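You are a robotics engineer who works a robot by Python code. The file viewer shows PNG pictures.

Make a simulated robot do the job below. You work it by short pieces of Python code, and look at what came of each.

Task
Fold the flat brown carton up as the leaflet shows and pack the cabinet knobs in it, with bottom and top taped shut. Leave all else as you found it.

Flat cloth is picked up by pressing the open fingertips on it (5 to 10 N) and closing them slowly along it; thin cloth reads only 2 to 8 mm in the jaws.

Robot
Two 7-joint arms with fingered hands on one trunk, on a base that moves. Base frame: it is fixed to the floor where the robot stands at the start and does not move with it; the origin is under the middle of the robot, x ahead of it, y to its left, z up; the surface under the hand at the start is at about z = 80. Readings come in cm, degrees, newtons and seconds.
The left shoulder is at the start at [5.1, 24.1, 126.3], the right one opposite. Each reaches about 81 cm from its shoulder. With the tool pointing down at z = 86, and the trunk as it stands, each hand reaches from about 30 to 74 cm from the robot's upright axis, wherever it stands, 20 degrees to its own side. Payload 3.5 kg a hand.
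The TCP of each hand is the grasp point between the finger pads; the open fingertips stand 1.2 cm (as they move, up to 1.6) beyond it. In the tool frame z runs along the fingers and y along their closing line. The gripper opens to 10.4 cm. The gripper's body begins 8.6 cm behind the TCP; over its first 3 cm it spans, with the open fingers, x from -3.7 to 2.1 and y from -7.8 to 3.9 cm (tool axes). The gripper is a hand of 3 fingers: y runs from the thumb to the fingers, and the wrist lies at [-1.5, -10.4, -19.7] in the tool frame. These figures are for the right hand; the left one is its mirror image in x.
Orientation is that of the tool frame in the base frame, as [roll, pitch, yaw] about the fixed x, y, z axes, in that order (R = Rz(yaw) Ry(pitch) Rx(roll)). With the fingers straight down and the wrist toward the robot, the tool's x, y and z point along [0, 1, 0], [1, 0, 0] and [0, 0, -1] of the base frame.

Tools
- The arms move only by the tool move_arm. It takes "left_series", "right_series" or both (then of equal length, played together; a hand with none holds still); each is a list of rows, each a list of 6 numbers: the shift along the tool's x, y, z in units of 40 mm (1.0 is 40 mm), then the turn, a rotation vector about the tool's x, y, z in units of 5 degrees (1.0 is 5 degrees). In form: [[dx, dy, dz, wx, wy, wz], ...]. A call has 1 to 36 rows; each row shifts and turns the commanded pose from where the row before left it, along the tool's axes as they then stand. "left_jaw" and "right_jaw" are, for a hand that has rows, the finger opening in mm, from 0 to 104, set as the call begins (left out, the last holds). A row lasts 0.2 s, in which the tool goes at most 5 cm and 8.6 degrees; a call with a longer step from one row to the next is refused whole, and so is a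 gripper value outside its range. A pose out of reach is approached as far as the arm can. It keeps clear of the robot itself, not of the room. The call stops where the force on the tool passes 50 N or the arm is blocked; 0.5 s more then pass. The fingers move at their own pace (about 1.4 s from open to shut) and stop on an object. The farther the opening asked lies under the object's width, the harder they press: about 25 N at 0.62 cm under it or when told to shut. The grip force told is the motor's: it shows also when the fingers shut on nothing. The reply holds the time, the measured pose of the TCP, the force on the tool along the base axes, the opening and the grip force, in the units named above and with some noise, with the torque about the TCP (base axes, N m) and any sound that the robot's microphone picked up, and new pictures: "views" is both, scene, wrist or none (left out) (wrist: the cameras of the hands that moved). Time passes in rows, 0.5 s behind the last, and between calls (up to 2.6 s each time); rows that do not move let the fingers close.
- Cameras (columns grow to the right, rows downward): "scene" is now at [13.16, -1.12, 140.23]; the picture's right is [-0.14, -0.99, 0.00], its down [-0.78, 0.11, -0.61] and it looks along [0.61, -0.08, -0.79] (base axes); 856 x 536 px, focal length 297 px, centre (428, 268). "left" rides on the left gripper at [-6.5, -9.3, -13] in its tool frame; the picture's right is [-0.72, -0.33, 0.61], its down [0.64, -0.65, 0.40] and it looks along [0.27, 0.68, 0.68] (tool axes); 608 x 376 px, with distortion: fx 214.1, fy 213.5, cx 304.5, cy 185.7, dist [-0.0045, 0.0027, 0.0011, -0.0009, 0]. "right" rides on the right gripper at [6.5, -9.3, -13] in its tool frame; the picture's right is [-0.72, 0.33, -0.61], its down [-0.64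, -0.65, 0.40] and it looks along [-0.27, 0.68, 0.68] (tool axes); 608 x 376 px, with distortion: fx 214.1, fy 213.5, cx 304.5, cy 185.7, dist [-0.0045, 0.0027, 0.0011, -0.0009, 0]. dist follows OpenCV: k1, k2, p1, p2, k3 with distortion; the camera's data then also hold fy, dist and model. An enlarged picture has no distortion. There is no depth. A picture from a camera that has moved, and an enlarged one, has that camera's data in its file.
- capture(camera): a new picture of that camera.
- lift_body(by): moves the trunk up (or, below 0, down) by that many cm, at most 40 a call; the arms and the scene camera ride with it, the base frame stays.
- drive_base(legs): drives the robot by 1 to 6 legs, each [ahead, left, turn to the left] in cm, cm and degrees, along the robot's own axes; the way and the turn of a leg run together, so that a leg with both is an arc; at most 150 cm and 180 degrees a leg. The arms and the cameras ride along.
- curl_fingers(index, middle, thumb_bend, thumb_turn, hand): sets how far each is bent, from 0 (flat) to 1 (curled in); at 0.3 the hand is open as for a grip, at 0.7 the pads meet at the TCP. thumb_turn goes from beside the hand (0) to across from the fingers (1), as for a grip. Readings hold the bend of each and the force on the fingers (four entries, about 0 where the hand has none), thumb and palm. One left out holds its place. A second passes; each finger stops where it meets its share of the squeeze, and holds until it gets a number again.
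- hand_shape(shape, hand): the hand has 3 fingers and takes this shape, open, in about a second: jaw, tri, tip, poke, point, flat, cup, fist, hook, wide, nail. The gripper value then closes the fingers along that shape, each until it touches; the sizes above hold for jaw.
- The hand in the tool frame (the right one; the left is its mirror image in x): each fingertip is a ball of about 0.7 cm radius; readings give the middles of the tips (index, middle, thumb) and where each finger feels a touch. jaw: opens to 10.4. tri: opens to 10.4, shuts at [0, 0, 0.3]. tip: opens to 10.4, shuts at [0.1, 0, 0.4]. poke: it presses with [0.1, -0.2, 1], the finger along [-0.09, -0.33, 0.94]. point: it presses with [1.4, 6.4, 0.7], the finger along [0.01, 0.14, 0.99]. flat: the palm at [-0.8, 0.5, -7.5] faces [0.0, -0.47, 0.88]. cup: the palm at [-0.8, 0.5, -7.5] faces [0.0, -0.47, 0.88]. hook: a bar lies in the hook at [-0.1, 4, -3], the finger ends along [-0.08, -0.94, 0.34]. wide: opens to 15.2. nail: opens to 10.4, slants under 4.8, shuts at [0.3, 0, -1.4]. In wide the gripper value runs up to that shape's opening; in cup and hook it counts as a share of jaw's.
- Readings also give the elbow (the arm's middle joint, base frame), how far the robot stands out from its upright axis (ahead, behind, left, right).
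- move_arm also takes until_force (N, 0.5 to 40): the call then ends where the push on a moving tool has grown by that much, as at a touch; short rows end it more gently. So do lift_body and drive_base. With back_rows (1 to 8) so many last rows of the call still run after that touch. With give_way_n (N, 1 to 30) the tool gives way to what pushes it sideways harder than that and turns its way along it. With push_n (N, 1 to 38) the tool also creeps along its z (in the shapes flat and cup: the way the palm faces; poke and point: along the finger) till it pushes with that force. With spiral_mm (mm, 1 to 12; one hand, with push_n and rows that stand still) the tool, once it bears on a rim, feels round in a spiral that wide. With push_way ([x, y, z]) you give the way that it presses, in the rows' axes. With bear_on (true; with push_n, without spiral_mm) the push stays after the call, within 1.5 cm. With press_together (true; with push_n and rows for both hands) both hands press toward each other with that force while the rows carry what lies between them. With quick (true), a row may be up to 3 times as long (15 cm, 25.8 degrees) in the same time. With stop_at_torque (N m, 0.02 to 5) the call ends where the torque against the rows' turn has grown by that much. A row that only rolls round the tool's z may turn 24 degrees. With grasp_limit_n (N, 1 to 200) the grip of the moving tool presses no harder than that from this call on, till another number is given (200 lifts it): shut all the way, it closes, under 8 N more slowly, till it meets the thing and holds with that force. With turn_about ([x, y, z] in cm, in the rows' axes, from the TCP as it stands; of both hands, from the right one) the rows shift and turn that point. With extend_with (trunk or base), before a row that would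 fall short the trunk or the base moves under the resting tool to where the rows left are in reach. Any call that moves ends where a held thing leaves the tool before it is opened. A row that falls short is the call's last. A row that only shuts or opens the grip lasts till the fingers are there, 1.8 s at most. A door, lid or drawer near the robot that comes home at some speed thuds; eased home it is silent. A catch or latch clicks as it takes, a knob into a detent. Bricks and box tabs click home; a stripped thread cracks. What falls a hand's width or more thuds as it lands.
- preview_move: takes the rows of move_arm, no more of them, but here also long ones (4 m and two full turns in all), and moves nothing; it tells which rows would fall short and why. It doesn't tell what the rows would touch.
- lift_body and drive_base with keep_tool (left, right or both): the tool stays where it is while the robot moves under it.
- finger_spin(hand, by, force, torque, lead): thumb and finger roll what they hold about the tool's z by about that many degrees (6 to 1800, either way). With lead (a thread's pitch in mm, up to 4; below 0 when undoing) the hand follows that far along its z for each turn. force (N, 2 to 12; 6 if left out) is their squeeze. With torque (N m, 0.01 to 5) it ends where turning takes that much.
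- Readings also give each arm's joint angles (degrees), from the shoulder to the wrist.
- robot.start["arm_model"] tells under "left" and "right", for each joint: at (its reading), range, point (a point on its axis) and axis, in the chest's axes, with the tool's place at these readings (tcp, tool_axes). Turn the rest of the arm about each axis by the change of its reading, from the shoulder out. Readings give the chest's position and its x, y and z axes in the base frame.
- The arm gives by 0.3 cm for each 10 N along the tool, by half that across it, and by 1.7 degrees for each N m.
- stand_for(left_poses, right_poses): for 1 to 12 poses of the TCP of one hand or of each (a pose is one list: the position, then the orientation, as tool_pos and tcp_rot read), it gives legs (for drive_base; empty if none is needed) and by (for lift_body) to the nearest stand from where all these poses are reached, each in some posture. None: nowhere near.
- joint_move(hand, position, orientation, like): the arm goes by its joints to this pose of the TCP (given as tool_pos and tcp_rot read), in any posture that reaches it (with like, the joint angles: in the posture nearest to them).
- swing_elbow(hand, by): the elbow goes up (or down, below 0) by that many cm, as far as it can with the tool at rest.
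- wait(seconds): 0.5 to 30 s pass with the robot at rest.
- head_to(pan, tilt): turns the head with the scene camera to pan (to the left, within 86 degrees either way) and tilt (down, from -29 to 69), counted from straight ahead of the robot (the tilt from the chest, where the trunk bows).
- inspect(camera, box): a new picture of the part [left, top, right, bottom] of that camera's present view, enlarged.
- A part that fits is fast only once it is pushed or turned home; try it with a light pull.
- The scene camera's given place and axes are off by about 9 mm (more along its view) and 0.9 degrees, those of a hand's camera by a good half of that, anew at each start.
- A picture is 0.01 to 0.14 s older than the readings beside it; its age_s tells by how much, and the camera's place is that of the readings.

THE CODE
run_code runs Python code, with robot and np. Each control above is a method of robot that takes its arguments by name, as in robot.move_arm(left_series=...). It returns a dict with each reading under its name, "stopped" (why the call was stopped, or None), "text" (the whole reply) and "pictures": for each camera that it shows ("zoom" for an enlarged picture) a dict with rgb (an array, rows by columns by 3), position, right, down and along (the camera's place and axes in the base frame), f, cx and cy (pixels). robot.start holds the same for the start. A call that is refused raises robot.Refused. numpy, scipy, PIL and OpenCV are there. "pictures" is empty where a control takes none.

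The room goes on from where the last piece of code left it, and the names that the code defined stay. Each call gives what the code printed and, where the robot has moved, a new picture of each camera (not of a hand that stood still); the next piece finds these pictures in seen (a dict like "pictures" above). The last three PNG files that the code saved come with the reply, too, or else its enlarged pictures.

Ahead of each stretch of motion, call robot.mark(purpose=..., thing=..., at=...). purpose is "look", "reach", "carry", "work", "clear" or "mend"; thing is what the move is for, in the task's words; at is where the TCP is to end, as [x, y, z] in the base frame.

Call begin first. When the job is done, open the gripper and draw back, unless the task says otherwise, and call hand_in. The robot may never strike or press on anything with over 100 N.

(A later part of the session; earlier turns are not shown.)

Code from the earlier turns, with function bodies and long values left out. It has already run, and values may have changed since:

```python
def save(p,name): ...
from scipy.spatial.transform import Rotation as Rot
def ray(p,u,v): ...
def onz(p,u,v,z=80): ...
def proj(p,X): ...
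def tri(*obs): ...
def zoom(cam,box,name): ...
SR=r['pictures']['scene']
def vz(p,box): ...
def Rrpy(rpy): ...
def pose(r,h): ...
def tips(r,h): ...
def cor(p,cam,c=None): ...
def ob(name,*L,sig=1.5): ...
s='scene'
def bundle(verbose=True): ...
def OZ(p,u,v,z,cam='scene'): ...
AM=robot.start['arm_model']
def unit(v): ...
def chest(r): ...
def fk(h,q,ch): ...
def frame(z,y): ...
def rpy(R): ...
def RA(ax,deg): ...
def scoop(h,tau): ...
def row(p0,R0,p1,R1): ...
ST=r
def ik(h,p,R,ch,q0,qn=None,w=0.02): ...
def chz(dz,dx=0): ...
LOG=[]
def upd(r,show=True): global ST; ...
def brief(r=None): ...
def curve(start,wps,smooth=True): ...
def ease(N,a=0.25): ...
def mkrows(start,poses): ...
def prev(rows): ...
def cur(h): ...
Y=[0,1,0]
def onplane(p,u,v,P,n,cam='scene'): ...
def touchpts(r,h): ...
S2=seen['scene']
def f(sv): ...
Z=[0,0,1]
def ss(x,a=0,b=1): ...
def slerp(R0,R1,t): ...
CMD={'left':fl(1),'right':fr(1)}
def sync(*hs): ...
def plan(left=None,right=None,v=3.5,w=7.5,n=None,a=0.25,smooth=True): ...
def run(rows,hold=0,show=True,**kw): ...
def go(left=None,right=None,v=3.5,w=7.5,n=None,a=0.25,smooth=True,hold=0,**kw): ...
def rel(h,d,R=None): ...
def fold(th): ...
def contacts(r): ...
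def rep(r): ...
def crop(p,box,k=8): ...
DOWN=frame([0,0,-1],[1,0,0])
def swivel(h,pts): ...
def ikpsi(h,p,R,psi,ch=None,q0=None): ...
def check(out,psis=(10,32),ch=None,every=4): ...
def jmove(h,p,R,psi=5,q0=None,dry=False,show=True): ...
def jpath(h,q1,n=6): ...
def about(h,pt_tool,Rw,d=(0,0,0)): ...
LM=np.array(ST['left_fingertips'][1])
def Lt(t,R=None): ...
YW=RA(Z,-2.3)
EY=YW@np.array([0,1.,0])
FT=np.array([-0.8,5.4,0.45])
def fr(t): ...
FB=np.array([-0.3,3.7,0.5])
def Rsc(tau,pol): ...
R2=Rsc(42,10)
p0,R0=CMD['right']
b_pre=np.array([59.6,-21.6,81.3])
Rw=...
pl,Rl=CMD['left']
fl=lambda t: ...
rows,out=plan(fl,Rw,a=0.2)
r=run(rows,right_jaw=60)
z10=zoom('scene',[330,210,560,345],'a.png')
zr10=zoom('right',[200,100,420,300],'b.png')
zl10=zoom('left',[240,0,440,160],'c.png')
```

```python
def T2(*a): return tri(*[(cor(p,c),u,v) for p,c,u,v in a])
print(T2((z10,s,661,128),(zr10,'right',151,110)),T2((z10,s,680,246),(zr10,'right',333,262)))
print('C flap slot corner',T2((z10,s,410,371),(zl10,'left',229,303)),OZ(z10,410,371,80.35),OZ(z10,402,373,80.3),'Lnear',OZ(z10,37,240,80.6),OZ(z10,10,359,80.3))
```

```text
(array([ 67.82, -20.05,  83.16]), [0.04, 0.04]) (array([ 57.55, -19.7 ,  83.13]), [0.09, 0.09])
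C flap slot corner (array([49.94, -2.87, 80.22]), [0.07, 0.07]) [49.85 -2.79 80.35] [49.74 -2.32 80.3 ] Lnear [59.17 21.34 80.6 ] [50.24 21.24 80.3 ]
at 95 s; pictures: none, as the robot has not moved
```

```python
sync('right')
FB=np.array([-0.27,3.67,0.37])
Hc=np.array([59.6,-2.95,80.3]); ES=YW@np.array([0,-1.,0]); EZ=np.array([0,0,1.])
def Cball(th,r=14.6):
    t=np.radians(th); return Hc+r*(ES*np.cos(t)+EZ*np.sin(t))+1.0*(ES*np.sin(t)-EZ*np.cos(t))
def Rarc(th):
    R=Rsc(42+23*(th-8)/95,10+8*(th-8)/95); return Cball(th)-R@FB,R
robot.mark(purpose='work',thing='flat brown carton',at=list(Rarc(55)[0]))
r=go(left=[about('left',LM,RA(Y,1.2),[0,0,-0.9])],right=[Rarc(8)],n=5,a=0.2,show=False)
print(r['left_finger forces'],r['right_finger forces'])
r=go(right=lambda t:Rarc(8+47*t),v=1.6,a=0.25,hold=2)
touchpts(r,'left'); touchpts(r,'right'); print(tips(r,'left'),tips(r,'right'))
z11=zoom('scene',[310,170,560,345],'a.png')
```

```text
[0.3, 10.3, 0.0, 0.0, 0.0, 0.0] [2.9, 0.1, 0.1, 0.1, 0.0, 0.0]
t 99.0 stopped: None
  L [43.77, 3.01, 77.5] [173.2, -0.6, 82.0] F [-0.5, 0.7, 11.4] M [-0.09, -1.21, 0.08] gap 9.61 grip 0.0 ff [0.0, 11.3, 0.0, 0.0, 0.0, 0.1] 
     q [17.8, 10.8, -49.6, 103.4, -15.1, -70.7, 45.9] elb [13.95, 27.4, 92.79]
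  R [58.58, -10.42, 94.71] [-126.9, -13.8, -2.1] F [-0.5, -1.0, -1.2] M [0.0, 0.04, -0.01] gap 6.06 grip 0.1 ff [2.0, 0.1, 0.0, 0.1, 0.0, 0.0] 
     q [50.5, 12.7, -24.3, 84.8, 37.6, -100.3, 118.9] elb [28.91, -29.33, 102.31]
  chest [4.09, -0.06, 122.08] [0.9933, 0.0, -0.1152] out [62.0, 24.0, 34.0, 36.3] base [0.05, -0.19, -0.1]
  >> left_mean force: [-0.54, 1.09, 11.65]
  >> left_touch: [-, [1.04, 10.62, -1.68], -]
  >> right_mean force: [-0.01, -1.27, -1.61]
  >> right_touch: [[0.63, 3.09, 0.61], -, -]
  >> right joints allow a turn about the tool's z of: [70.0, -90.0]
left touch [None, [1.04, 10.62, -1.68], None]
   world [54.16  2.57 80.44]
right touch [[0.63, 3.09, 0.61], None, None]
   world [ 59.82 -11.83  92.1 ]
[[52.79  0.55 81.15]
 [54.13  2.66 80.83]
 [48.33 -1.73 82.76]] [[ 59.85 -12.37  91.77]
 [ 58.11 -12.32  91.38]
 [ 58.03  -7.87  97.47]]
at 99 s; pictures: scene, right, a.png
```

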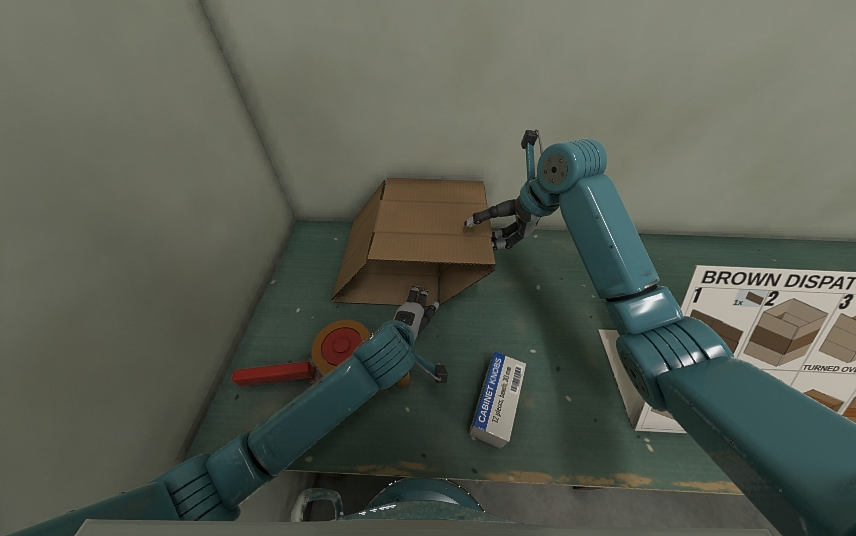

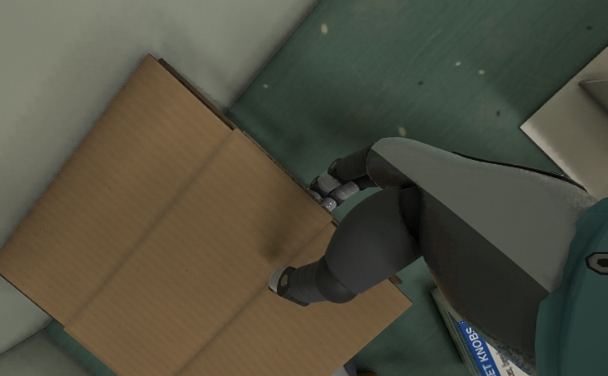

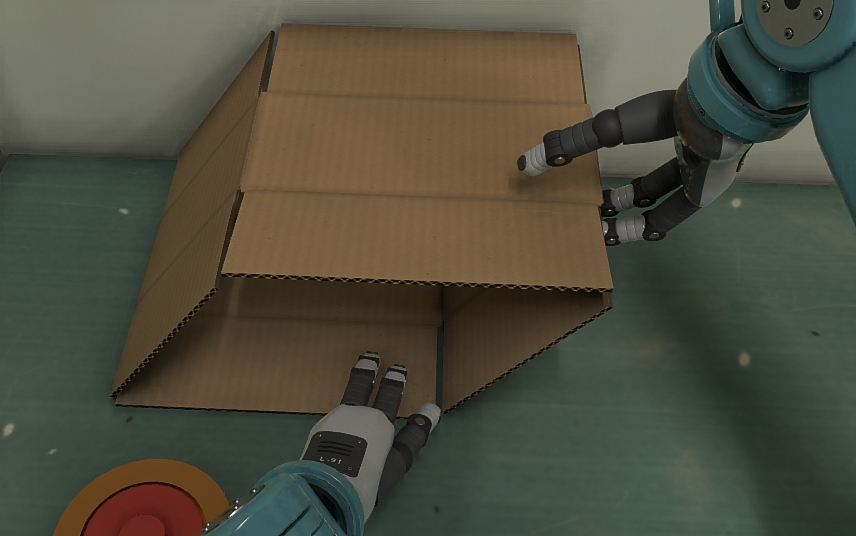

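```python
robot.mark(purpose='work',thing='flat brown carton',at=list(Rarc(103)[0]))
r=go(right=lambda t:Rarc(55+48*t),v=1.8,a=0.25,hold=1)
touchpts(r,'right'); print(tips(r,'right'))
z12=zoom('scene',[290,130,540,345],'a.png')
r=go(right=lambda t:Rarc(103-23*t),v=1.8,a=0.25)
touchpts(r,'right')
z13=zoom('scene',[290,130,540,345],'b.png')
```

```text
t 102.0 stopped: None
  L [43.77, 2.99, 77.54] [173.1, -0.5, 81.9] F [-0.2, 0.9, 11.4] M [-0.06, -1.21, 0.11] gap 9.61 grip 0.0 ff [0.1, 11.8, 0.1, 0.0, 0.1, 0.0] 
     q [17.9, 10.8, -49.6, 103.8, -15.1, -70.9, 45.9] elb [13.61, 27.57, 92.56]
  R [58.81, 0.46, 97.91] [-115.4, -18.1, -2.3] F [-1.2, -1.1, 0.1] M [-0.05, 0.03, 0.01] gap 5.85 grip 0.0 ff [0.0, 1.3, 0.1, 0.0, 0.0, 0.0] 
     q [56.2, 10.9, -37.9, 83.5, 48.1, -85.3, 129.8] elb [30.35, -28.05, 104.24]
  chest [4.01, -0.02, 121.91] [0.9932, 0.0, -0.116] out [61.5, 24.0, 34.0, 35.2] base [0.05, -0.19, -0.1]
  >> left_touch: [-, [1.11, 10.49, -1.52], -]
  >> right_touch: [-, [-1.36, 3.49, 1.29], -]
  >> right joints allow a turn about the tool's z of: [70.0, -170.0]
right touch [None, [-1.36, 3.49, 1.29], None]
   world [58.66  0.13 93.96]
[[ 60.41  -0.83  94.78]
 [ 58.79  -0.51  94.25]
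 [ 57.9    2.41 101.04]]
t 103.3 stopped: None
  L [43.75, 3.0, 77.51] [173.2, -0.5, 82.0] F [-0.8, 1.4, 12.3] M [-0.13, -1.23, 0.13] gap 9.61 grip 0.0 ff [0.0, 11.6, 0.1, 0.1, 0.0, 0.0] 
     q [17.9, 10.8, -49.6, 103.8, -15.1, -70.9, 45.9] elb [13.61, 27.57, 92.56]
  R [58.71, -5.07, 97.76] [-120.9, -16.3, -2.0] F [-0.4, -0.1, -1.1] M [-0.03, 0.02, -0.01] gap 6.0 grip 0.0 ff [0.6, 0.1, 0.1, 0.1, 0.0, 0.0] 
     q [56.9, 16.0, -36.4, 85.7, 49.4, -91.4, 129.0] elb [30.45, -30.65, 104.68]
  chest [4.0, -0.01, 121.91] [0.9932, 0.0, -0.116] out [61.5, 24.0, 34.0, 38.1] base [0.05, -0.19, -0.1]
  >> left_touch: [-, [1.03, 10.55, -1.48], -]
  >> right_touch: [[0.69, 3.26, 0.79], -, -]
  >> right joints allow a turn about the tool's z of: [70.0, -180.0]
right touch [[0.69, 3.26, 0.79], None, None]
   world [60.24 -6.12 94.88]
at 103 s; pictures: scene, right, a.png, b.png
```

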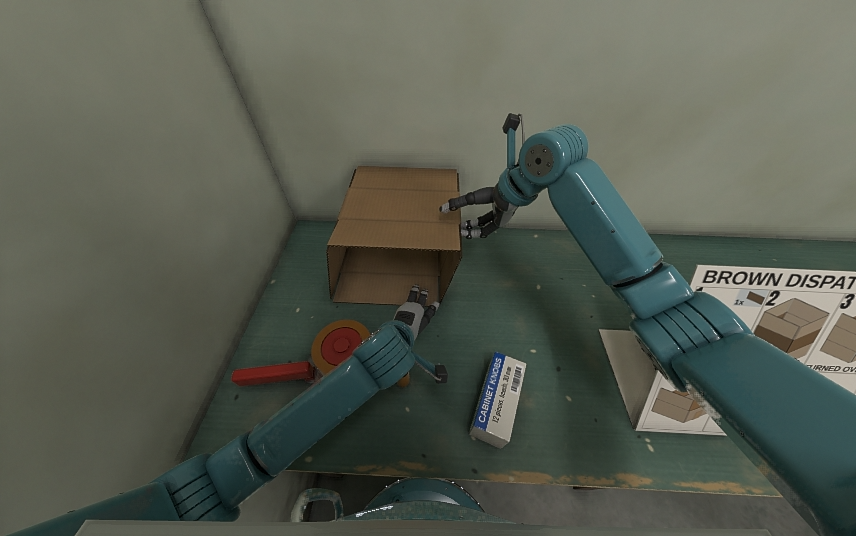

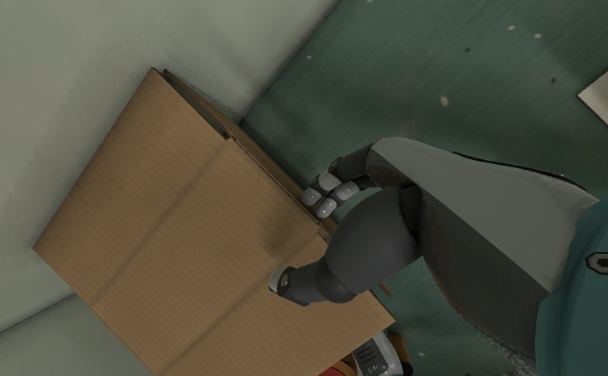

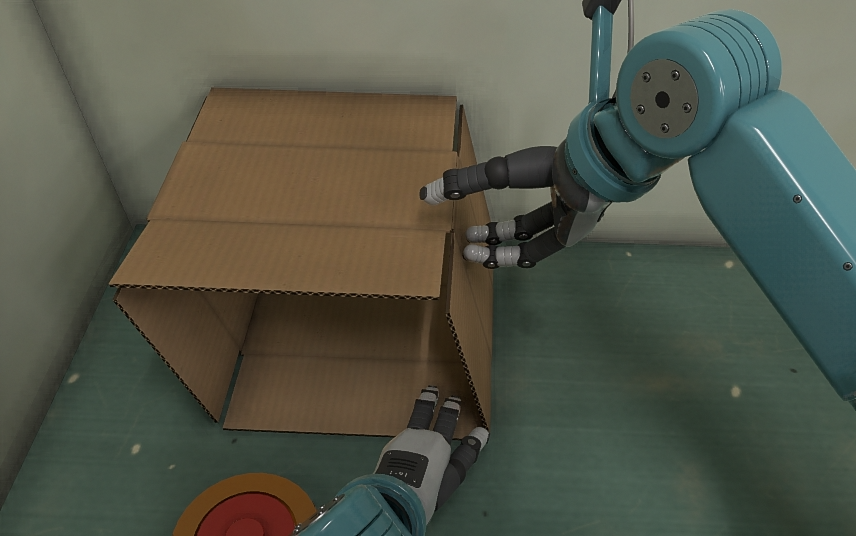

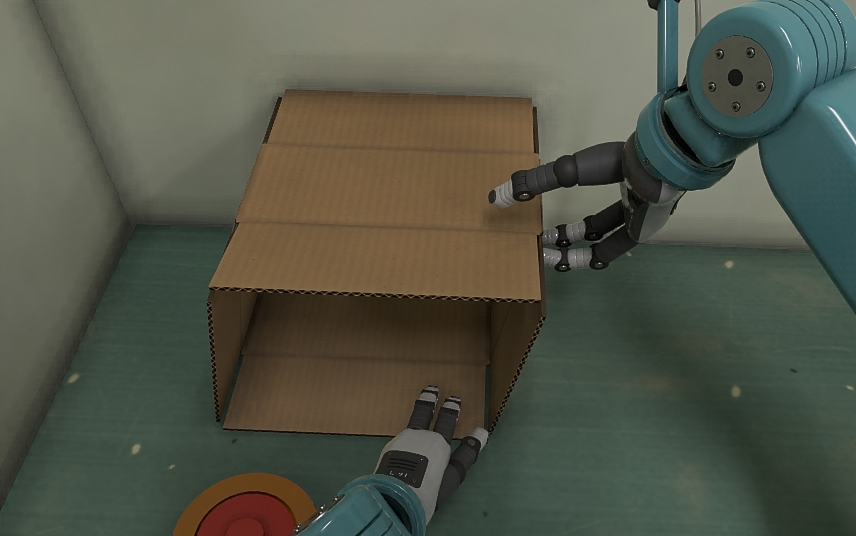

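```python
zr13=zoom('right',[20,50,440,376],'a.png')
for z in (97.3,):
    print([OZ(z13,u,v,z) for u,v in [(236,222),(541,235),(264,143),(539,154),(286,90),(532,98)]])
for z in (97.3,98,98.7,99.4):
    print(z,[OZ(z13,u,v,z) for u,v in [(209,287),(540,300)]])
```

```text
[array([58.73, 18.04, 97.3 ]), array([57.85, -6.09, 97.3 ]), array([69.11, 17.69, 97.3 ]), array([68.24, -6.5 , 97.3 ]), array([77.49, 17.11, 97.3 ]), array([76.9 , -6.31, 97.3 ])]
97.3 [array([51.62, 18.57, 97.3 ]), array([50.92, -5.63, 97.3 ])]
98 [array([50.97, 18.24, 98.  ]), array([50.27, -5.53, 98.  ])]
98.7 [array([50.31, 17.92, 98.7 ]), array([49.63, -5.43, 98.7 ])]
99.4 [array([49.65, 17.59, 99.4 ]), array([48.98, -5.33, 99.4 ])]
at 103 s; pictures: a.png
```

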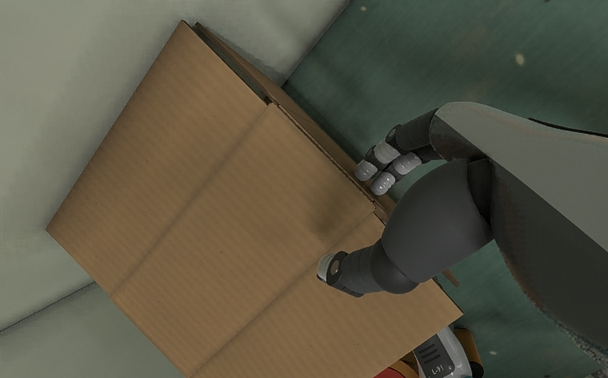

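```python
pl,Rl=CMD['left']; l0=pl+Rl@LM
def fl(t):
    u=ss(t,-0.05,0.65); R=RA(Z,-27*u)@RA(Y,5*u)@Rl; return l0+np.array([0,0,0.45*u])-R@LM,R
def Rarc(th):
    R=Rsc(42+23*(min(th,103)-8)/95-0.3*max(th-103,0),10+8*(th-8)/95); return Cball(th)-R@FB,R
rows,out=plan(fl,lambda t:Rarc(80+50*t),v=1.6,w=4.5); print(len(rows['left'])); check(out,psis=(35,)); prev(rows)
robot.mark(purpose='work',thing='flat brown carton',at=list(Rarc(130)[0]))
r=run(rows,hold=3)
touchpts(r,'left'); touchpts(r,'right'); print(tips(r,'left'),tips(r,'right'))
z12=zoom('scene',[280,130,540,345],'a.png')
```

```text
16
l 3 psi 35 [43.6  4.4 77.4] [ 26  19 -55 105  -1 -70  45]  elb [17.1 31.8 94.6] wr [33.   8.8 96.6]
l 7 psi 35 [44.4  7.3 78.2] [ 24  22 -44 105  18 -66  16]  elb [16.4 33.4 94.8] wr [36.4 14.1 97.9]
l 11 psi 35 [44.7  7.8 78.4] [ 24  22 -42 104  22 -66  10]  elb [16.6 33.6 94.9] wr [37.2 15.  98.2]
l 15 psi 35 [44.7  7.8 78.4] [ 24  22 -42 104  22 -66  10]  elb [16.6 33.6 94.9] wr [37.2 15.  98.2]
r 3 psi 35 [58.9 -2.6 98.2] [ 57  13 -36  84  48 -89 129]  elb [ 30.3 -29.2 104.4] wr [ 51.6 -14.7 115.5]
r 7 psi 35 [58.9  1.1 98. ] [ 57  10 -39  82  48 -85 130]  elb [ 30.6 -27.4 104.3] wr [ 51.4 -11.8 114.6]
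r 11 psi 35 [59.1  5.1 96.7] [ 59   4 -43  78  40 -84 134]  elb [ 31.1 -23.9 104.8] wr [ 50.9  -6.4 114. ]
r 15 psi 35 [59.1  7.4 95.3] [ 59  -1 -46  73  36 -83 136]  elb [ 31.2 -21.7 105.1] wr [ 50.5  -3.1 113.1]
every row is in reach
left fingertips at the last pose, as now bent (base frame): [[51.8, 1.4, 80.7], [53.9, 2.7, 80.1], [47.0, 1.3, 82.9]]
right fingertips at the last pose, as now bent (base frame): [[60.7, 5.5, 92.2], [59.1, 5.6, 91.6], [58.1, 9.6, 97.9]]
t 106.2 stopped: stopped in row 9 (left hand): the arm was blocked (forearm on something outside); the commanded pose is now the measured one
  L [44.53, 6.17, 78.85] [176.1, 0.1, 62.6] F [-0.1, -0.6, 1.0] M [-0.03, -0.1, 0.01] gap 9.61 grip 0.0 ff [0.0, 0.8, 0.0, 0.0, 0.0, 0.0] 
     q [21.3, 20.7, -44.4, 107.5, 10.4, -64.4, 23.0] elb [15.67, 33.02, 94.09]
  R [59.06, 0.06, 98.23] [-115.9, -17.9, -1.8] F [-0.6, -2.1, 1.1] M [-0.06, -0.01, 0.02] gap 5.89 grip 0.1 ff [0.1, 1.3, 0.1, 0.0, 0.0, 0.0] 
     q [56.9, 11.1, -38.0, 82.9, 48.6, -85.8, 129.3] elb [30.74, -27.88, 104.54]
  chest [4.06, -0.01, 121.96] [0.9932, 0.0001, -0.1163] out [61.7, 24.0, 39.8, 35.4] base [0.05, -0.18, -0.1]
  >> left_touch: [-, [0.88, 10.09, -0.75], -]
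  >> right_touch: [-, [-1.62, 3.57, 1.2], -]
  >> left joints allow a turn about the tool's z of: [200.0, -50.0]
  >> right joints allow a turn about the tool's z of: [70.0, -170.0]
  >> the left forearm leant on something, up to 49 N
  >> hardest press of base, trunk or arm so far: 45 N
  >> stops so far: 1
  >> stopped in row 9 (left hand): the arm was blocked (forearm on something outside); the commanded pose is now the measured one
left touch [None, [0.88, 10.09, -0.75], None]
   world [53.83  2.34 80.28]
right touch [None, [-1.62, 3.57, 1.2], None]
   world [58.65 -0.41 94.18]
[[52.39  0.82 82.04]
 [53.77  2.26 80.94]
 [47.52  0.12 83.89]] [[ 60.74  -1.21  95.18]
 [ 58.99  -1.23  94.56]
 [ 58.15   2.03 101.35]]
at 107 s; hardest press of base, trunk or arm so far: 45 N; pictures: scene, right, left, a.png
```

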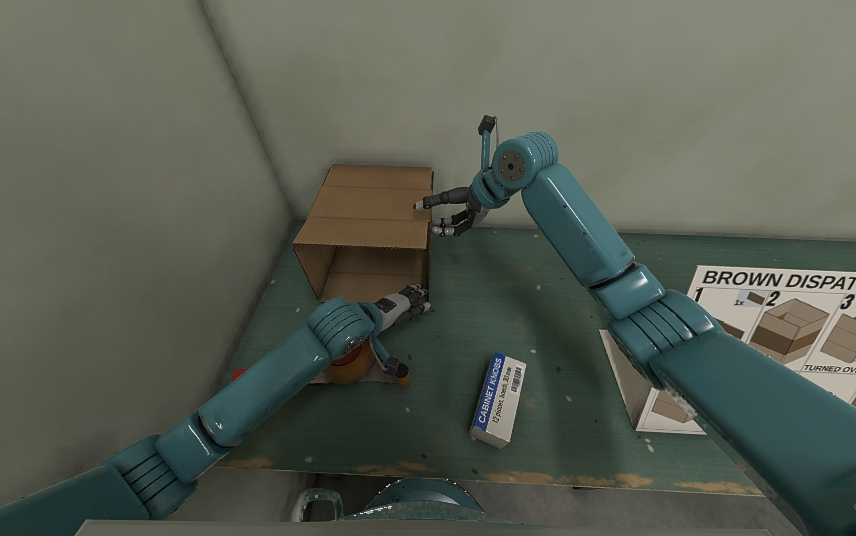

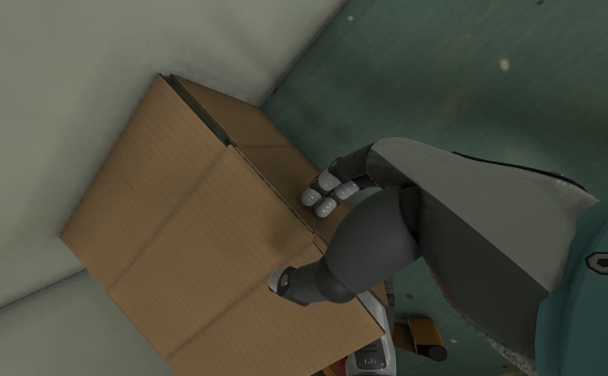

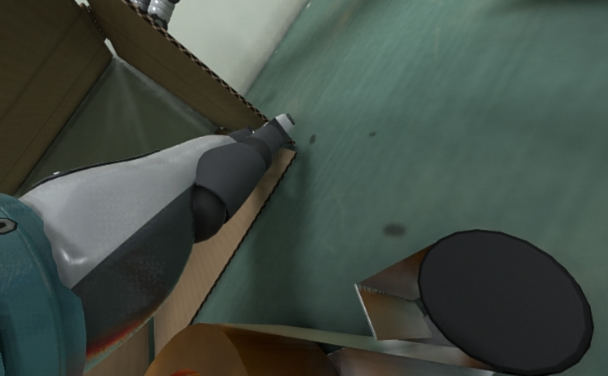

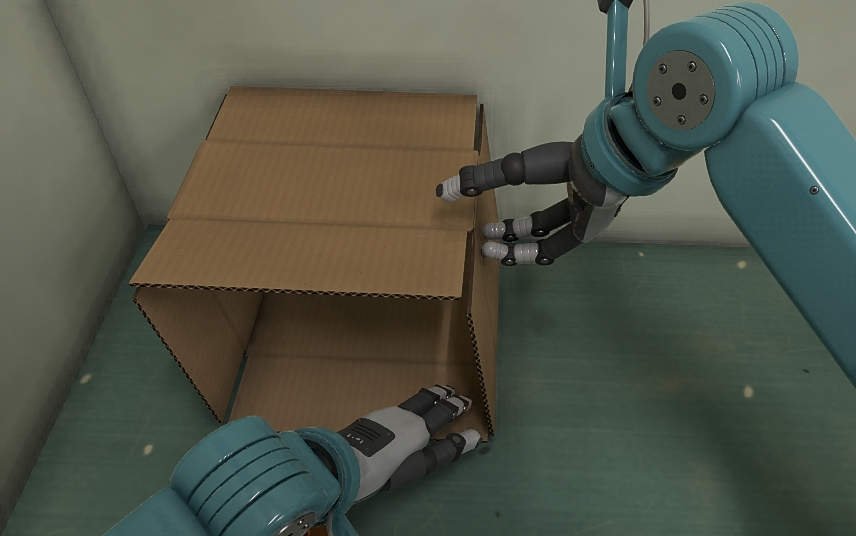

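```python
p,R=cur('left')
for psi in (33,20,10,0,-10):
    q,e,ea,pts=ikpsi('left',p,R,psi); print(psi,np.round(q),pts[3])
robot.mark(purpose='mend',thing='left elbow off the wall',at=list(p))
r=upd(robot.swing_elbow(hand='left',by=-2.5))
for h in ('left','right'): print(h,'psi',swivel(h,fk(h,r[h+'_joint angles'],chest(r))[2]))
```

```text
33 [ 22.  21. -45. 107.  11. -64.  23.] [15.56 32.99 94.39]
20 [ 15.  13. -35. 107.   9. -66.  12.] [12.74 29.38 92.67]
10 [ 11.   7. -28. 107.   7. -67.   3.] [10.87 26.2  91.9 ]
0 [  8.  -0. -21. 107.   5. -68.  -6.] [ 9.33 22.77 91.64]
-10 [  5.  -8. -15. 107.   2. -68. -15.] [ 8.17 19.2  91.9 ]
t 107.8 stopped: None
  L [44.58, 6.17, 78.79] [176.4, 0.0, 62.7] F [-0.4, 0.5, -0.8] M [-0.04, 0.07, 0.05] gap 0.0 grip 0.0 ff [1.0, 0.0, 0.0, 0.1, 0.0, 0.0] 
     q [12.7, 9.7, -30.9, 107.6, 7.3, -67.0, 6.9] elb [12.05, 27.57, 92.0]
  R [59.09, 0.05, 98.18] [-116.0, -17.9, -1.7] F [0.2, -0.9, -1.2] M [-0.03, -0.04, 0.01] gap 5.88 grip 0.1 ff [0.0, 0.9, 0.1, 0.0, 0.0, 0.0] 
     q [56.9, 11.2, -38.0, 83.0, 48.6, -85.8, 129.3] elb [30.52, -28.31, 104.04]
  chest [4.18, -0.02, 121.97] [0.9932, 0.0, -0.1168] out [61.8, 24.0, 34.0, 35.3] base [0.05, -0.19, -0.1]
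  >> left_touch: [[-1.58, 10.38, -2.46], -, -]
  >> right_touch: [-, [-0.95, 3.68, 1.2], -]
  >> hardest press of base, trunk or arm so far: 45 N
  >> stops so far: 1
left psi 14.493280872485155
right psi 35.243591120486556
at 108 s; hardest press of base, trunk or arm so far: 45 N; pictures: scene, left
```

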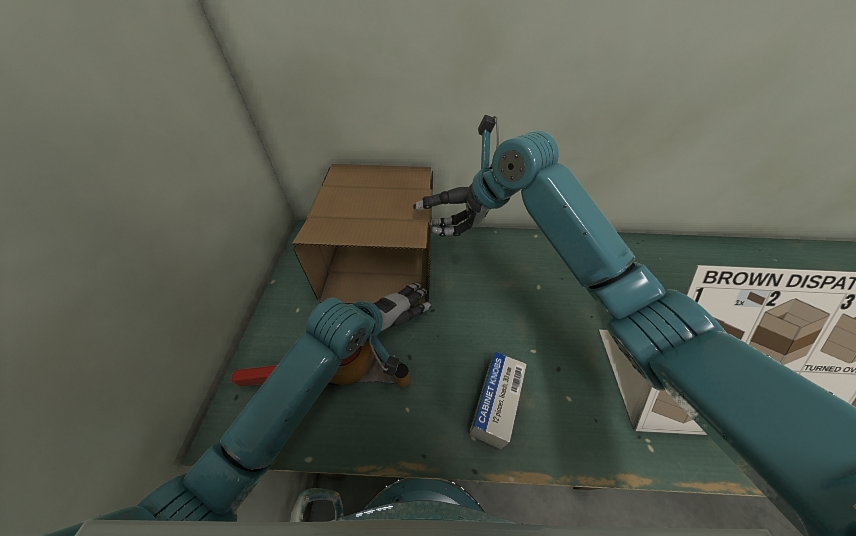

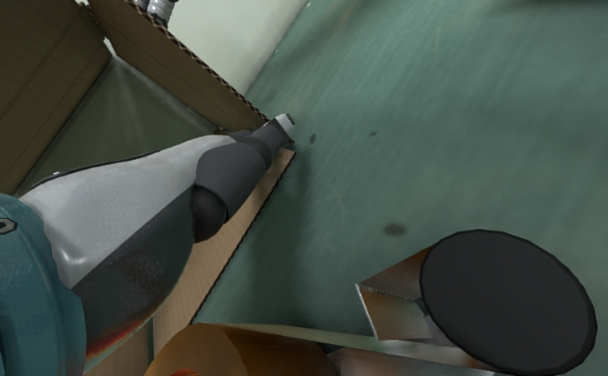

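```python
def jac(h,q,ch):
    a,B,pts,ax=fk(h,q,ch); return a,B,np.vstack([np.cross(ax,a-pts).T,ax.T]),pts
def track(h,q,poses,ch,W=np.ones(7),qn=None,kn=0.):
    q=np.array(q,float); rg=np.array(AM[h]['range']); Wi=np.diag(1/np.array(W,float)); out=[]
    for p,R in poses:
        for it in range(4):
            a,B,J,pts=jac(h,q,ch); e=np.concatenate([p-a,Rot.from_matrix(R@B.T).as_rotvec()])
            Jp=Wi@J.T@np.linalg.inv(J@Wi@J.T+1e-6*np.eye(6)); dq=np.degrees(Jp@e)
            if qn is not None and it==0: dq+=(np.eye(7)-Jp@J)@((qn-q)*kn)
            q=np.clip(q+dq,rg[:,0],rg[:,1])
        out.append(q.copy())
    return out
AL=[robot.start]+LOG
for h in ('left','right'):
    for a,b in zip(AL[:-1],AL[1:]):
        pa,Ra=pose(a,h); pb,Rb_=pose(b,h)
        da=np.degrees(Rot.from_matrix(Ra.T@Rb_).magnitude()); dl=np.linalg.norm(pa-pb)
        s0=swivel(h,fk(h,a[h+'_joint angles'],chest(a))[2]); s1=swivel(h,fk(h,b[h+'_joint angles'],chest(b))[2])
        if (dl<2 and da<5 and abs(s1-s0)<3) or abs(a['chest position'][2]-b['chest position'][2])>1: continue
        ps=[(pa+(pb-pa)*t,slerp(Ra,Rb_,t)) for t in np.linspace(0,1,13)]
        q=track(h,a[h+'_joint angles'],ps,chest(b))[-1]
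        print(h[0],b['time'],'dl %.0f da %.0f'%(dl,da),'psi %.0f -> %.0f'%(s0,s1),'minnorm %.0f'%swivel(h,fk(h,q,chest(b))[2]),np.round(b[h+'_joint angles']).astype(int))
```

```text
l 9.0 dl 24 da 94 psi 6 -> 25 minnorm -17 [ 52  -6 -38  57  21 -82 125]
l 12.1 dl 3 da 6 psi -4 -> 1 minnorm -3 [ 50 -18 -20  50  -2 -84 116]
l 15.4 dl 21 da 0 psi 1 -> 7 minnorm 9 [ 41   3  -8  71   8 -91  96]
l 18.3 dl 4 da 13 psi 7 -> 24 minnorm 9 [ 53  12 -20  54  24 -96  99]
l 23.9 dl 1 da 2 psi 24 -> 27 minnorm 24 [ 52  13 -24  58  27 -97 105]
l 27.2 dl 0 da 8 psi 27 -> 29 minnorm 30 [ 53  11 -28  57  21 -99 109]
l 39.5 dl 6 da 0 psi 29 -> 29 minnorm 29 [  53   14  -26   71   22 -111  110]
l 44.0 dl 26 da 110 psi 29 -> 21 minnorm 51 [  22   13  -44  140    1 -110   34]
l 72.1 dl 14 da 7 psi 21 -> 18 minnorm 17 [ 12  15 -52 118 -14 -84  46]
l 74.7 dl 3 da 0 psi 18 -> 20 minnorm 20 [ 15  14 -50 115 -11 -82  44]
l 85.8 dl 1 da 5 psi 19 -> 19 minnorm 19 [ 14  13 -52 111 -16 -76  46]
l 88.8 dl 3 da 0 psi 19 -> 20 minnorm 20 [ 18  11 -50 106 -14 -74  45]
l 106.2 dl 4 da 20 psi 20 -> 32 minnorm 38 [ 21  21 -44 108  10 -64  23]
l 107.8 dl 0 da 0 psi 32 -> 14 minnorm 32 [ 13  10 -31 108   7 -67   7]
r 9.0 dl 18 da 98 psi 20 -> 18 minnorm -16 [  57   13  -12   58   27 -107   96]
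r 18.3 dl 17 da 38 psi 6 -> 32 minnorm 25 [ 59  15 -27  43   0 -93  96]
r 21.2 dl 21 da 31 psi 32 -> 12 minnorm 14 [  57    2  -13   51   13 -100   99]
r 23.9 dl 6 da 3 psi 12 -> 14 minnorm 15 [ 57   6 -12  46  14 -95  92]
r 33.1 dl 5 da 17 psi 13 -> 9 minnorm 7 [  58    8   -5   48   27 -100   89]
r 35.5 dl 1 da 1 psi 9 -> 21 minnorm 9 [ 59  12 -16  49  38 -98  94]
r 37.8 dl 6 da 14 psi 21 -> 26 minnorm 27 [ 58  10 -24  44  28 -92  97]
r 39.5 dl 7 da 8 psi 26 -> 29 minnorm 28 [  58   14  -26   59   32 -104   95]
r 41.5 dl 11 da 91 psi 29 -> 14 minnorm 53 [ 25   7 -24 113  -2 -90  24]
r 46.2 dl 7 da 0 psi 14 -> 22 minnorm 15 [ 23  12 -30 105  -1 -77  31]
r 52.1 dl 1 da 7 psi 21 -> 25 minnorm 21 [ 29  13 -32  99   6 -82  31]
r 54.3 dl 1 da 9 psi 25 -> 25 minnorm 25 [ 24  15 -34 102  -1 -73  35]
r 57.6 dl 0 da 5 psi 25 -> 25 minnorm 25 [ 26  14 -33 101   2 -78  33]
r 60.0 dl 1 da 6 psi 25 -> 28 minnorm 25 [ 33  13 -34  96  10 -84  33]
r 62.7 dl 1 da 13 psi 28 -> 27 minnorm 27 [ 24  15 -36 104  -5 -76  42]
r 65.3 dl 2 da 0 psi 27 -> 27 minnorm 27 [ 28  14 -36  98  -3 -73  40]
r 69.0 dl 1 da 8 psi 27 -> 26 minnorm 27 [ 33  12 -34  94   4 -80  36]
r 77.7 dl 1 da 11 psi 29 -> 30 minnorm 30 [ 29  15 -38  98  -2 -73  43]
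r 81.9 dl 1 da 7 psi 30 -> 29 minnorm 30 [ 34  14 -36  93   4 -79  39]
r 87.1 dl 1 da 6 psi 31 -> 30 minnorm 30 [ 42  11 -35  84  15 -86  35]
r 89.9 dl 1 da 5 psi 30 -> 29 minnorm 29 [ 47   9 -34  77  18 -89  32]
r 94.8 dl 7 da 92 psi 29 -> 21 minnorm 4 [ 46  12 -18  70  24 -95 105]
r 96.3 dl 3 da 1 psi 21 -> 28 minnorm 20 [ 47  13 -27  73  27 -94 113]
r 99.0 dl 12 da 12 psi 28 -> 26 minnorm 22 [  50   13  -24   85   38 -100  119]
r 102.0 dl 11 da 12 psi 26 -> 35 minnorm 20 [ 56  11 -38  84  48 -85 130]
r 103.3 dl 6 da 6 psi 35 -> 37 minnorm 38 [ 57  16 -36  86  49 -91 129]
r 106.2 dl 5 da 5 psi 37 -> 35 minnorm 34 [ 57  11 -38  83  49 -86 129]
at 108 s; hardest press of base, trunk or arm so far: 45 N; pictures: none, as the robot has not moved
```

```python
print(robot.stand_for(left_poses=[[75,20,110]+list(rpy(DOWN))])['text'])
print(robot.stand_for(left_poses=[[74,0,120]+list(rpy(scoop('left',45)))])['text'])
print(robot.stand_for(left_poses=[[72,10,120]+list(rpy(RA(Y,60)@DOWN))],right_poses=[[72,-20,120]+list(rpy(RA(Y,60)@DOWN))])['text'])
print(robot.stand_for(left_poses=[[60,-30,110]+list(rpy(frame([1,0,0],[0,0,-1])))])['text'])
for u,v in [(600,237),(583,255)]: print([OZ(SR,u,v,z) for z in (76,40,0)])
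for u,v in [(565,486),(607,486)]: print([OZ(S2,u,v,z) for z in (76,40,0)])
for u,v in [(425,478),(380,500),(480,500),(320,492)]: print([OZ(S2,u,v,z) for z in (90,70,50,30)])
zoom('scene',[240,440,620,536],'a.png'); z14=zoom('scene',[280,130,540,345],'b.png')
```

```text
legs: [[7.5, 0.0, 0.0], [0.0, 0.0, -15.0]]
by: 0.0
legs: [[7.5, 0.0, 0.0], [0.0, 0.0, -60.0]]
by: 0.0
legs: None
by: None
legs: [[7.5, -22.5, 0.0]]
by: 0.0
[array([ 14.88, -79.19,  76.  ]), array([  17.35, -120.27,   40.  ]), array([  20.1 , -165.92,    0.  ])]
[array([ 14.98, -69.84,  76.  ]), array([  17.52, -105.73,   40.  ]), array([  20.34, -145.61,    0.  ])]
[array([ 17.82, -23.33,  76.  ]), array([ 19.81, -37.21,  40.  ]), array([ 22.01, -52.64,   0.  ])]
[array([ 17.92, -30.36,  76.  ]), array([ 19.96, -48.39,  40.  ]), array([ 22.22, -68.43,   0.  ])]
[array([17.65,  0.01, 90.  ]), array([19.  , -0.05, 70.  ]), array([20.35, -0.12, 50.  ]), array([21.71, -0.18, 30.  ])]
[array([15.33,  5.56, 90.  ]), array([15.7 ,  7.86, 70.  ]), array([16.07, 10.17, 50.  ]), array([16.43, 12.47, 30.  ])]
[array([15.5 , -6.89, 90.  ]), array([15.93, -9.9 , 70.  ]), array([ 16.37, -12.9 ,  50.  ]), array([ 16.81, -15.91,  30.  ])]
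[array([16.02, 13.18, 90.  ]), array([16.69, 18.74, 70.  ]), array([17.35, 24.29, 50.  ]), array([18.01, 29.84, 30.  ])]
at 108 s; hardest press of base, trunk or arm so far: 45 N; pictures: scene, a.png, b.png
```

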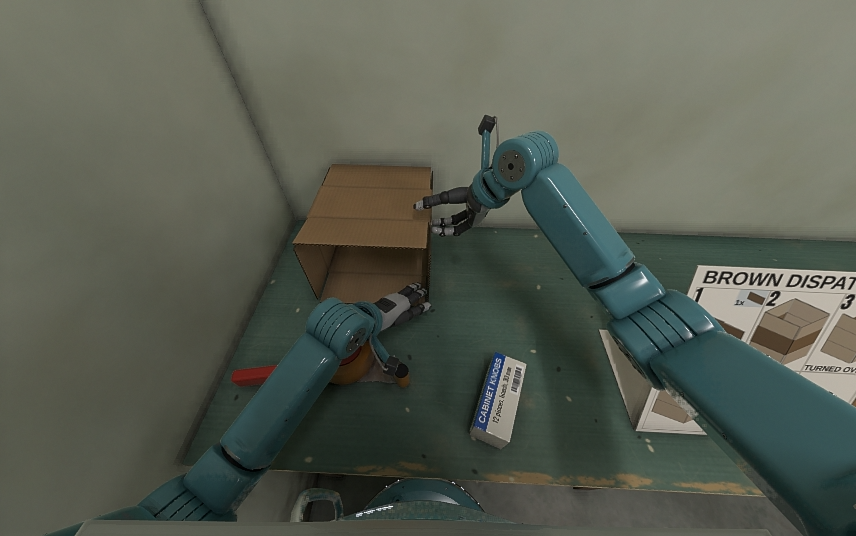

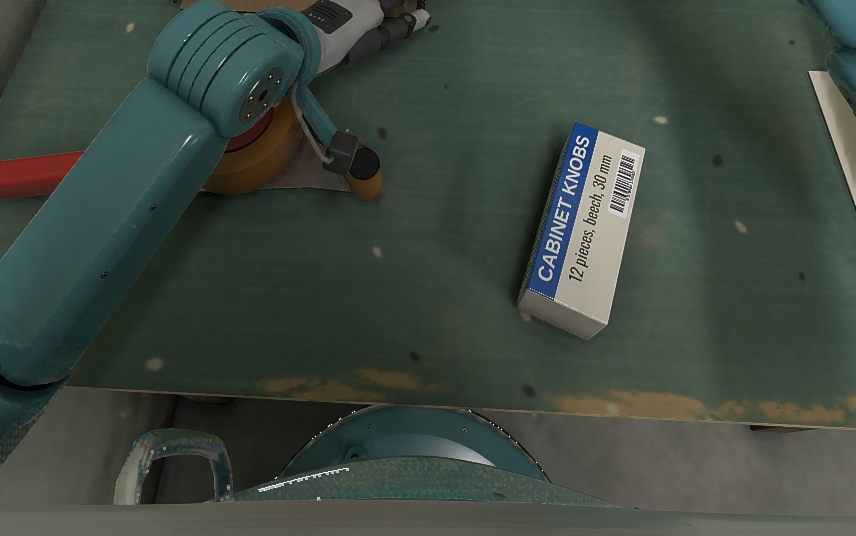

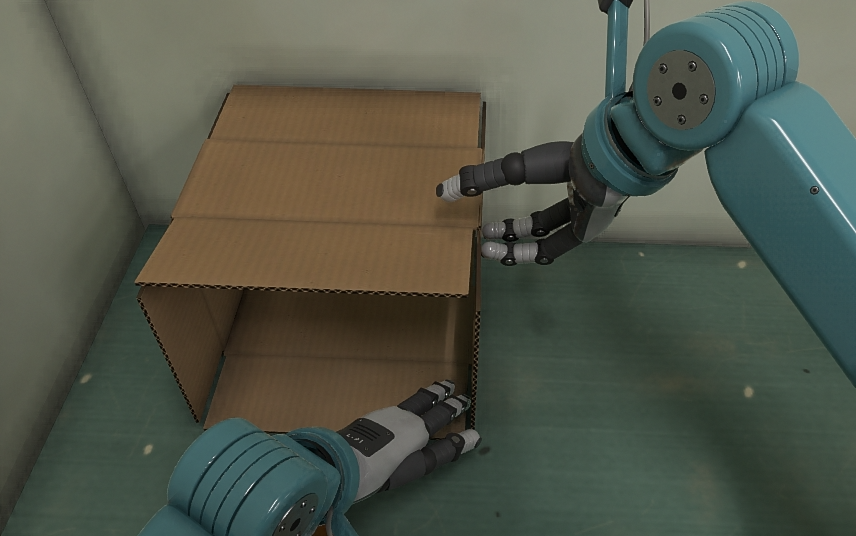

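```python
def segd(a,b,f,n=9): return min(f(a+(b-a)*t) for t in np.linspace(0,1,n))
def d_leaf(P):
    tri_=np.array([[25.6,80],[41.2,106.1],[44.8,80]]); q=P[[0,2]]; d=1e9; inside=True
    for i in range(3):
        a,b=tri_[i],tri_[(i+1)%3]; t=np.clip((q-a)@(b-a)/((b-a)@(b-a)),0,1); d=min(d,np.linalg.norm(q-a-t*(b-a)))
        if (b-a)[0]*(q-a)[1]-(b-a)[1]*(q-a)[0]>0: inside=False
    if inside: d=0
    return np.hypot(d,max(P[1]+36.3,0))
d_lw=lambda P:39.8-0.044*(P[0]-15)-P[1]
d_bw=lambda P:77.2+0.045*P[1]-P[0]
def clear(h,pts):
    Sh,E,W=pts[1],pts[3],pts[5]; o={}
    for n,f in (('lwall',d_lw),('leaf',d_leaf),('bwall',d_bw),('bench',lambda P:np.hypot(max(P[2]-80,0),max(18.5-P[0],0)))):
        o[n]=min(f(E)-6.8,segd(E,W,f)-5.2,f(W)-6.2,segd(Sh,E,f)-6)
    return o
def predict(h,poses,q0=None,ch=None,push=True):
    ch=ch or chest(ST); q=np.array(ST[h+'_joint angles'] if q0 is None else q0,float); rg=np.array(AM[h]['range']); out=[]
    for p,R in poses:
        p=np.array(p,float)
        for it in range(8):
            a,B,J,pts=jac(h,q,ch); e=np.concatenate([p-a,Rot.from_matrix(R@B.T).as_rotvec()])
            Jp=J.T@np.linalg.inv(J@J.T+1e-6*np.eye(6)); dq=np.degrees(Jp@e); dq*=min(1,15/max(np.abs(dq).max(),1e-9))
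            nv=np.linalg.svd(J)[2][-1]
            if it==0 and push and q[1]<12 and abs(nv[1])>.1: dq+=nv*np.clip((12-q[1])/nv[1],-5,5)
            qq=q+dq; viol=np.maximum(qq-(rg[:,1]-1),0)+np.minimum(qq-(rg[:,0]+1),0)
            j=np.argmax(np.abs(viol))
            if abs(viol[j])>0 and abs(nv[j])>.08: dq+=nv*np.clip(-viol[j]/nv[j],-8,8)
            q=np.clip(q+dq,rg[:,0],rg[:,1])
        a,B,pts,_=fk(h,q,ch); out.append((q.copy(),np.linalg.norm(a-p),np.degrees(Rot.from_matrix(R@B.T).magnitude()),pts))
    return out
def check(out,q0=None,ch=None,every=4,quiet=False):
    res={}; worst={}
    for h,ps in out.items():
        pr=predict(h,ps,None if q0 is None else q0[h],ch); res[h]=pr; w={}
        for i,(q,e,ea,pts) in enumerate(pr):
            for k,v in clear(h,pts).items(): w[k]=min(w.get(k,99),v)
            if not quiet and (i%every==every-1 or i==len(pr)-1): print(h[0],i,np.round(ps[i][0],1),np.round(q).astype(int),'psi',round(swivel(h,pts)),'elb',np.round(pts[3],1),'wr',np.round(pts[5],1),'ERR %.1f %.1f'%(e,ea) if e>.15 or ea>.6 else '')
        print(h,'min clearance',{k:round(float(v),1) for k,v in w.items()},'max err %.1f %.1f'%(max(x[1] for x in pr),max(x[2] for x in pr))); worst[h]=w
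    if len(res)==2:
        dm=99
        for A,B in zip(res['left'],res['right']):
            a,b=A[3],B[3]
            for s1 in ((a[1],a[3]),(a[3],a[5])):
                for s2 in ((b[1],b[3]),(b[3],b[5])):
                    dm=min(dm,segd(s1[0],s1[1],lambda P:segd(s2[0],s2[1],lambda Q:np.linalg.norm(P-Q),6),6)-12)
        print('arm-arm',round(dm,1))
    return res
print(OZ(z14,205,427,80.3),OZ(z14,475,430,80.4),OZ(z14,223,355,80.3))
sync()
RLp=RA(Z,-9)@DOWN
p0,R0=CMD['left']
Lw=[Lt([53.9,3.6,81.5],slerp(R0,RLp,.25)),Lt([54.4,8.5,81.45],RLp),Lt([54.4,8.6,80.3],RLp)]
Rw=[rel('right',[0,-3.0,0.2]),rel('right',[0,-3.3,0.2])]
rows,out=plan(Lw,Rw,v=1.6,w=5); print(len(rows['left'])); res=check(out)
```

```text
[50.38 24.01 80.3 ] [50.51 -0.25 80.4 ] [58.62 24.25 80.3 ]
6
l 3 [43.7  8.6 79.4] [ 12  11 -33 111  -2 -75  24] psi 16 elb [11.6 28.3 92.2] wr [33.6 12.5 99. ] 
l 5 [43.7  9.2 78.3] [ 13  12 -35 110  -4 -75  29] psi 17 elb [11.8 28.8 92.3] wr [33.6 12.3 98.1] 
left min clearance {'lwall': 4.3, 'leaf': 42.4, 'bwall': 37.2, 'bench': 7.2} max err 0.0 0.0
r 3 [59.1 -2.3 98.4] [ 57  15 -38  84  52 -86 128] psi 37 elb [ 30.4 -30.  104.6] wr [ 51.7 -15.2 115.1] 
r 5 [59.1 -3.2 98.4] [ 57  16 -37  85  52 -86 128] psi 38 elb [ 30.2 -30.7 104.6] wr [ 51.7 -16.2 115.1] 
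right min clearance {'lwall': 45.2, 'leaf': 3.5, 'bwall': 18.5, 'bench': 17.8} max err 0.0 0.0
arm-arm 23.1
at 108 s; hardest press of base, trunk or arm so far: 45 N; pictures: none, as the robot has not moved
```

```python
robot.mark(purpose='mend',thing='lower layer of the carton',at=list(Lw[-1][0]))
r=run(rows,hold=1)
touchpts(r,'left'); touchpts(r,'right'); print(tips(r,'left'))
z15=zoom('scene',[280,130,540,345],'b.png')
```

```text
t 109.7 stopped: None
  L [43.54, 9.01, 78.42] [179.0, 0.2, 80.8] F [-0.4, -1.1, 3.5] M [0.0, -0.34, -0.05] gap 9.58 grip 0.1 ff [0.0, 2.9, 0.0, 0.0, 0.1, 0.0] 
     q [12.6, 12.9, -35.2, 110.5, -4.1, -74.1, 30.0] elb [11.54, 29.14, 92.37]
  R [59.01, -3.3, 98.24] [-115.9, -17.9, -1.6] F [0.4, 0.1, -0.6] M [-0.03, 0.0, -0.04] gap 5.96 grip 0.0 ff [0.5, 0.0, 0.0, 0.1, 0.0, 0.0] 
     q [55.8, 15.1, -35.7, 85.2, 51.1, -86.9, 127.1] elb [29.84, -30.35, 104.42]
  chest [4.14, -0.04, 122.0] [0.9932, 0.0, -0.1162] out [61.7, 24.0, 35.7, 37.6] base [0.05, -0.19, -0.1]
  >> left_touch: [-, [1.11, 10.84, -1.75], -]
  >> right_touch: [[0.64, 3.21, 0.74], -, -]
  >> left joints allow a turn about the tool's z of: [220.0, -40.0]
  >> right joints allow a turn about the tool's z of: [70.0, -170.0]
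  >> hardest press of base, trunk or arm so far: 45 N
  >> stops so far: 1
left touch [None, [1.11, 10.84, -1.75], None]
   world [54.39  8.38 80.36]
right touch [[0.64, 3.21, 0.74], None, None]
   world [60.58 -4.08 95.38]
[[52.8   6.28 81.07]
 [54.38  8.33 80.84]
 [48.52  4.17 83.18]]
at 110 s; hardest press of base, trunk or arm so far: 45 N; pictures: scene, right, left, b.png
```

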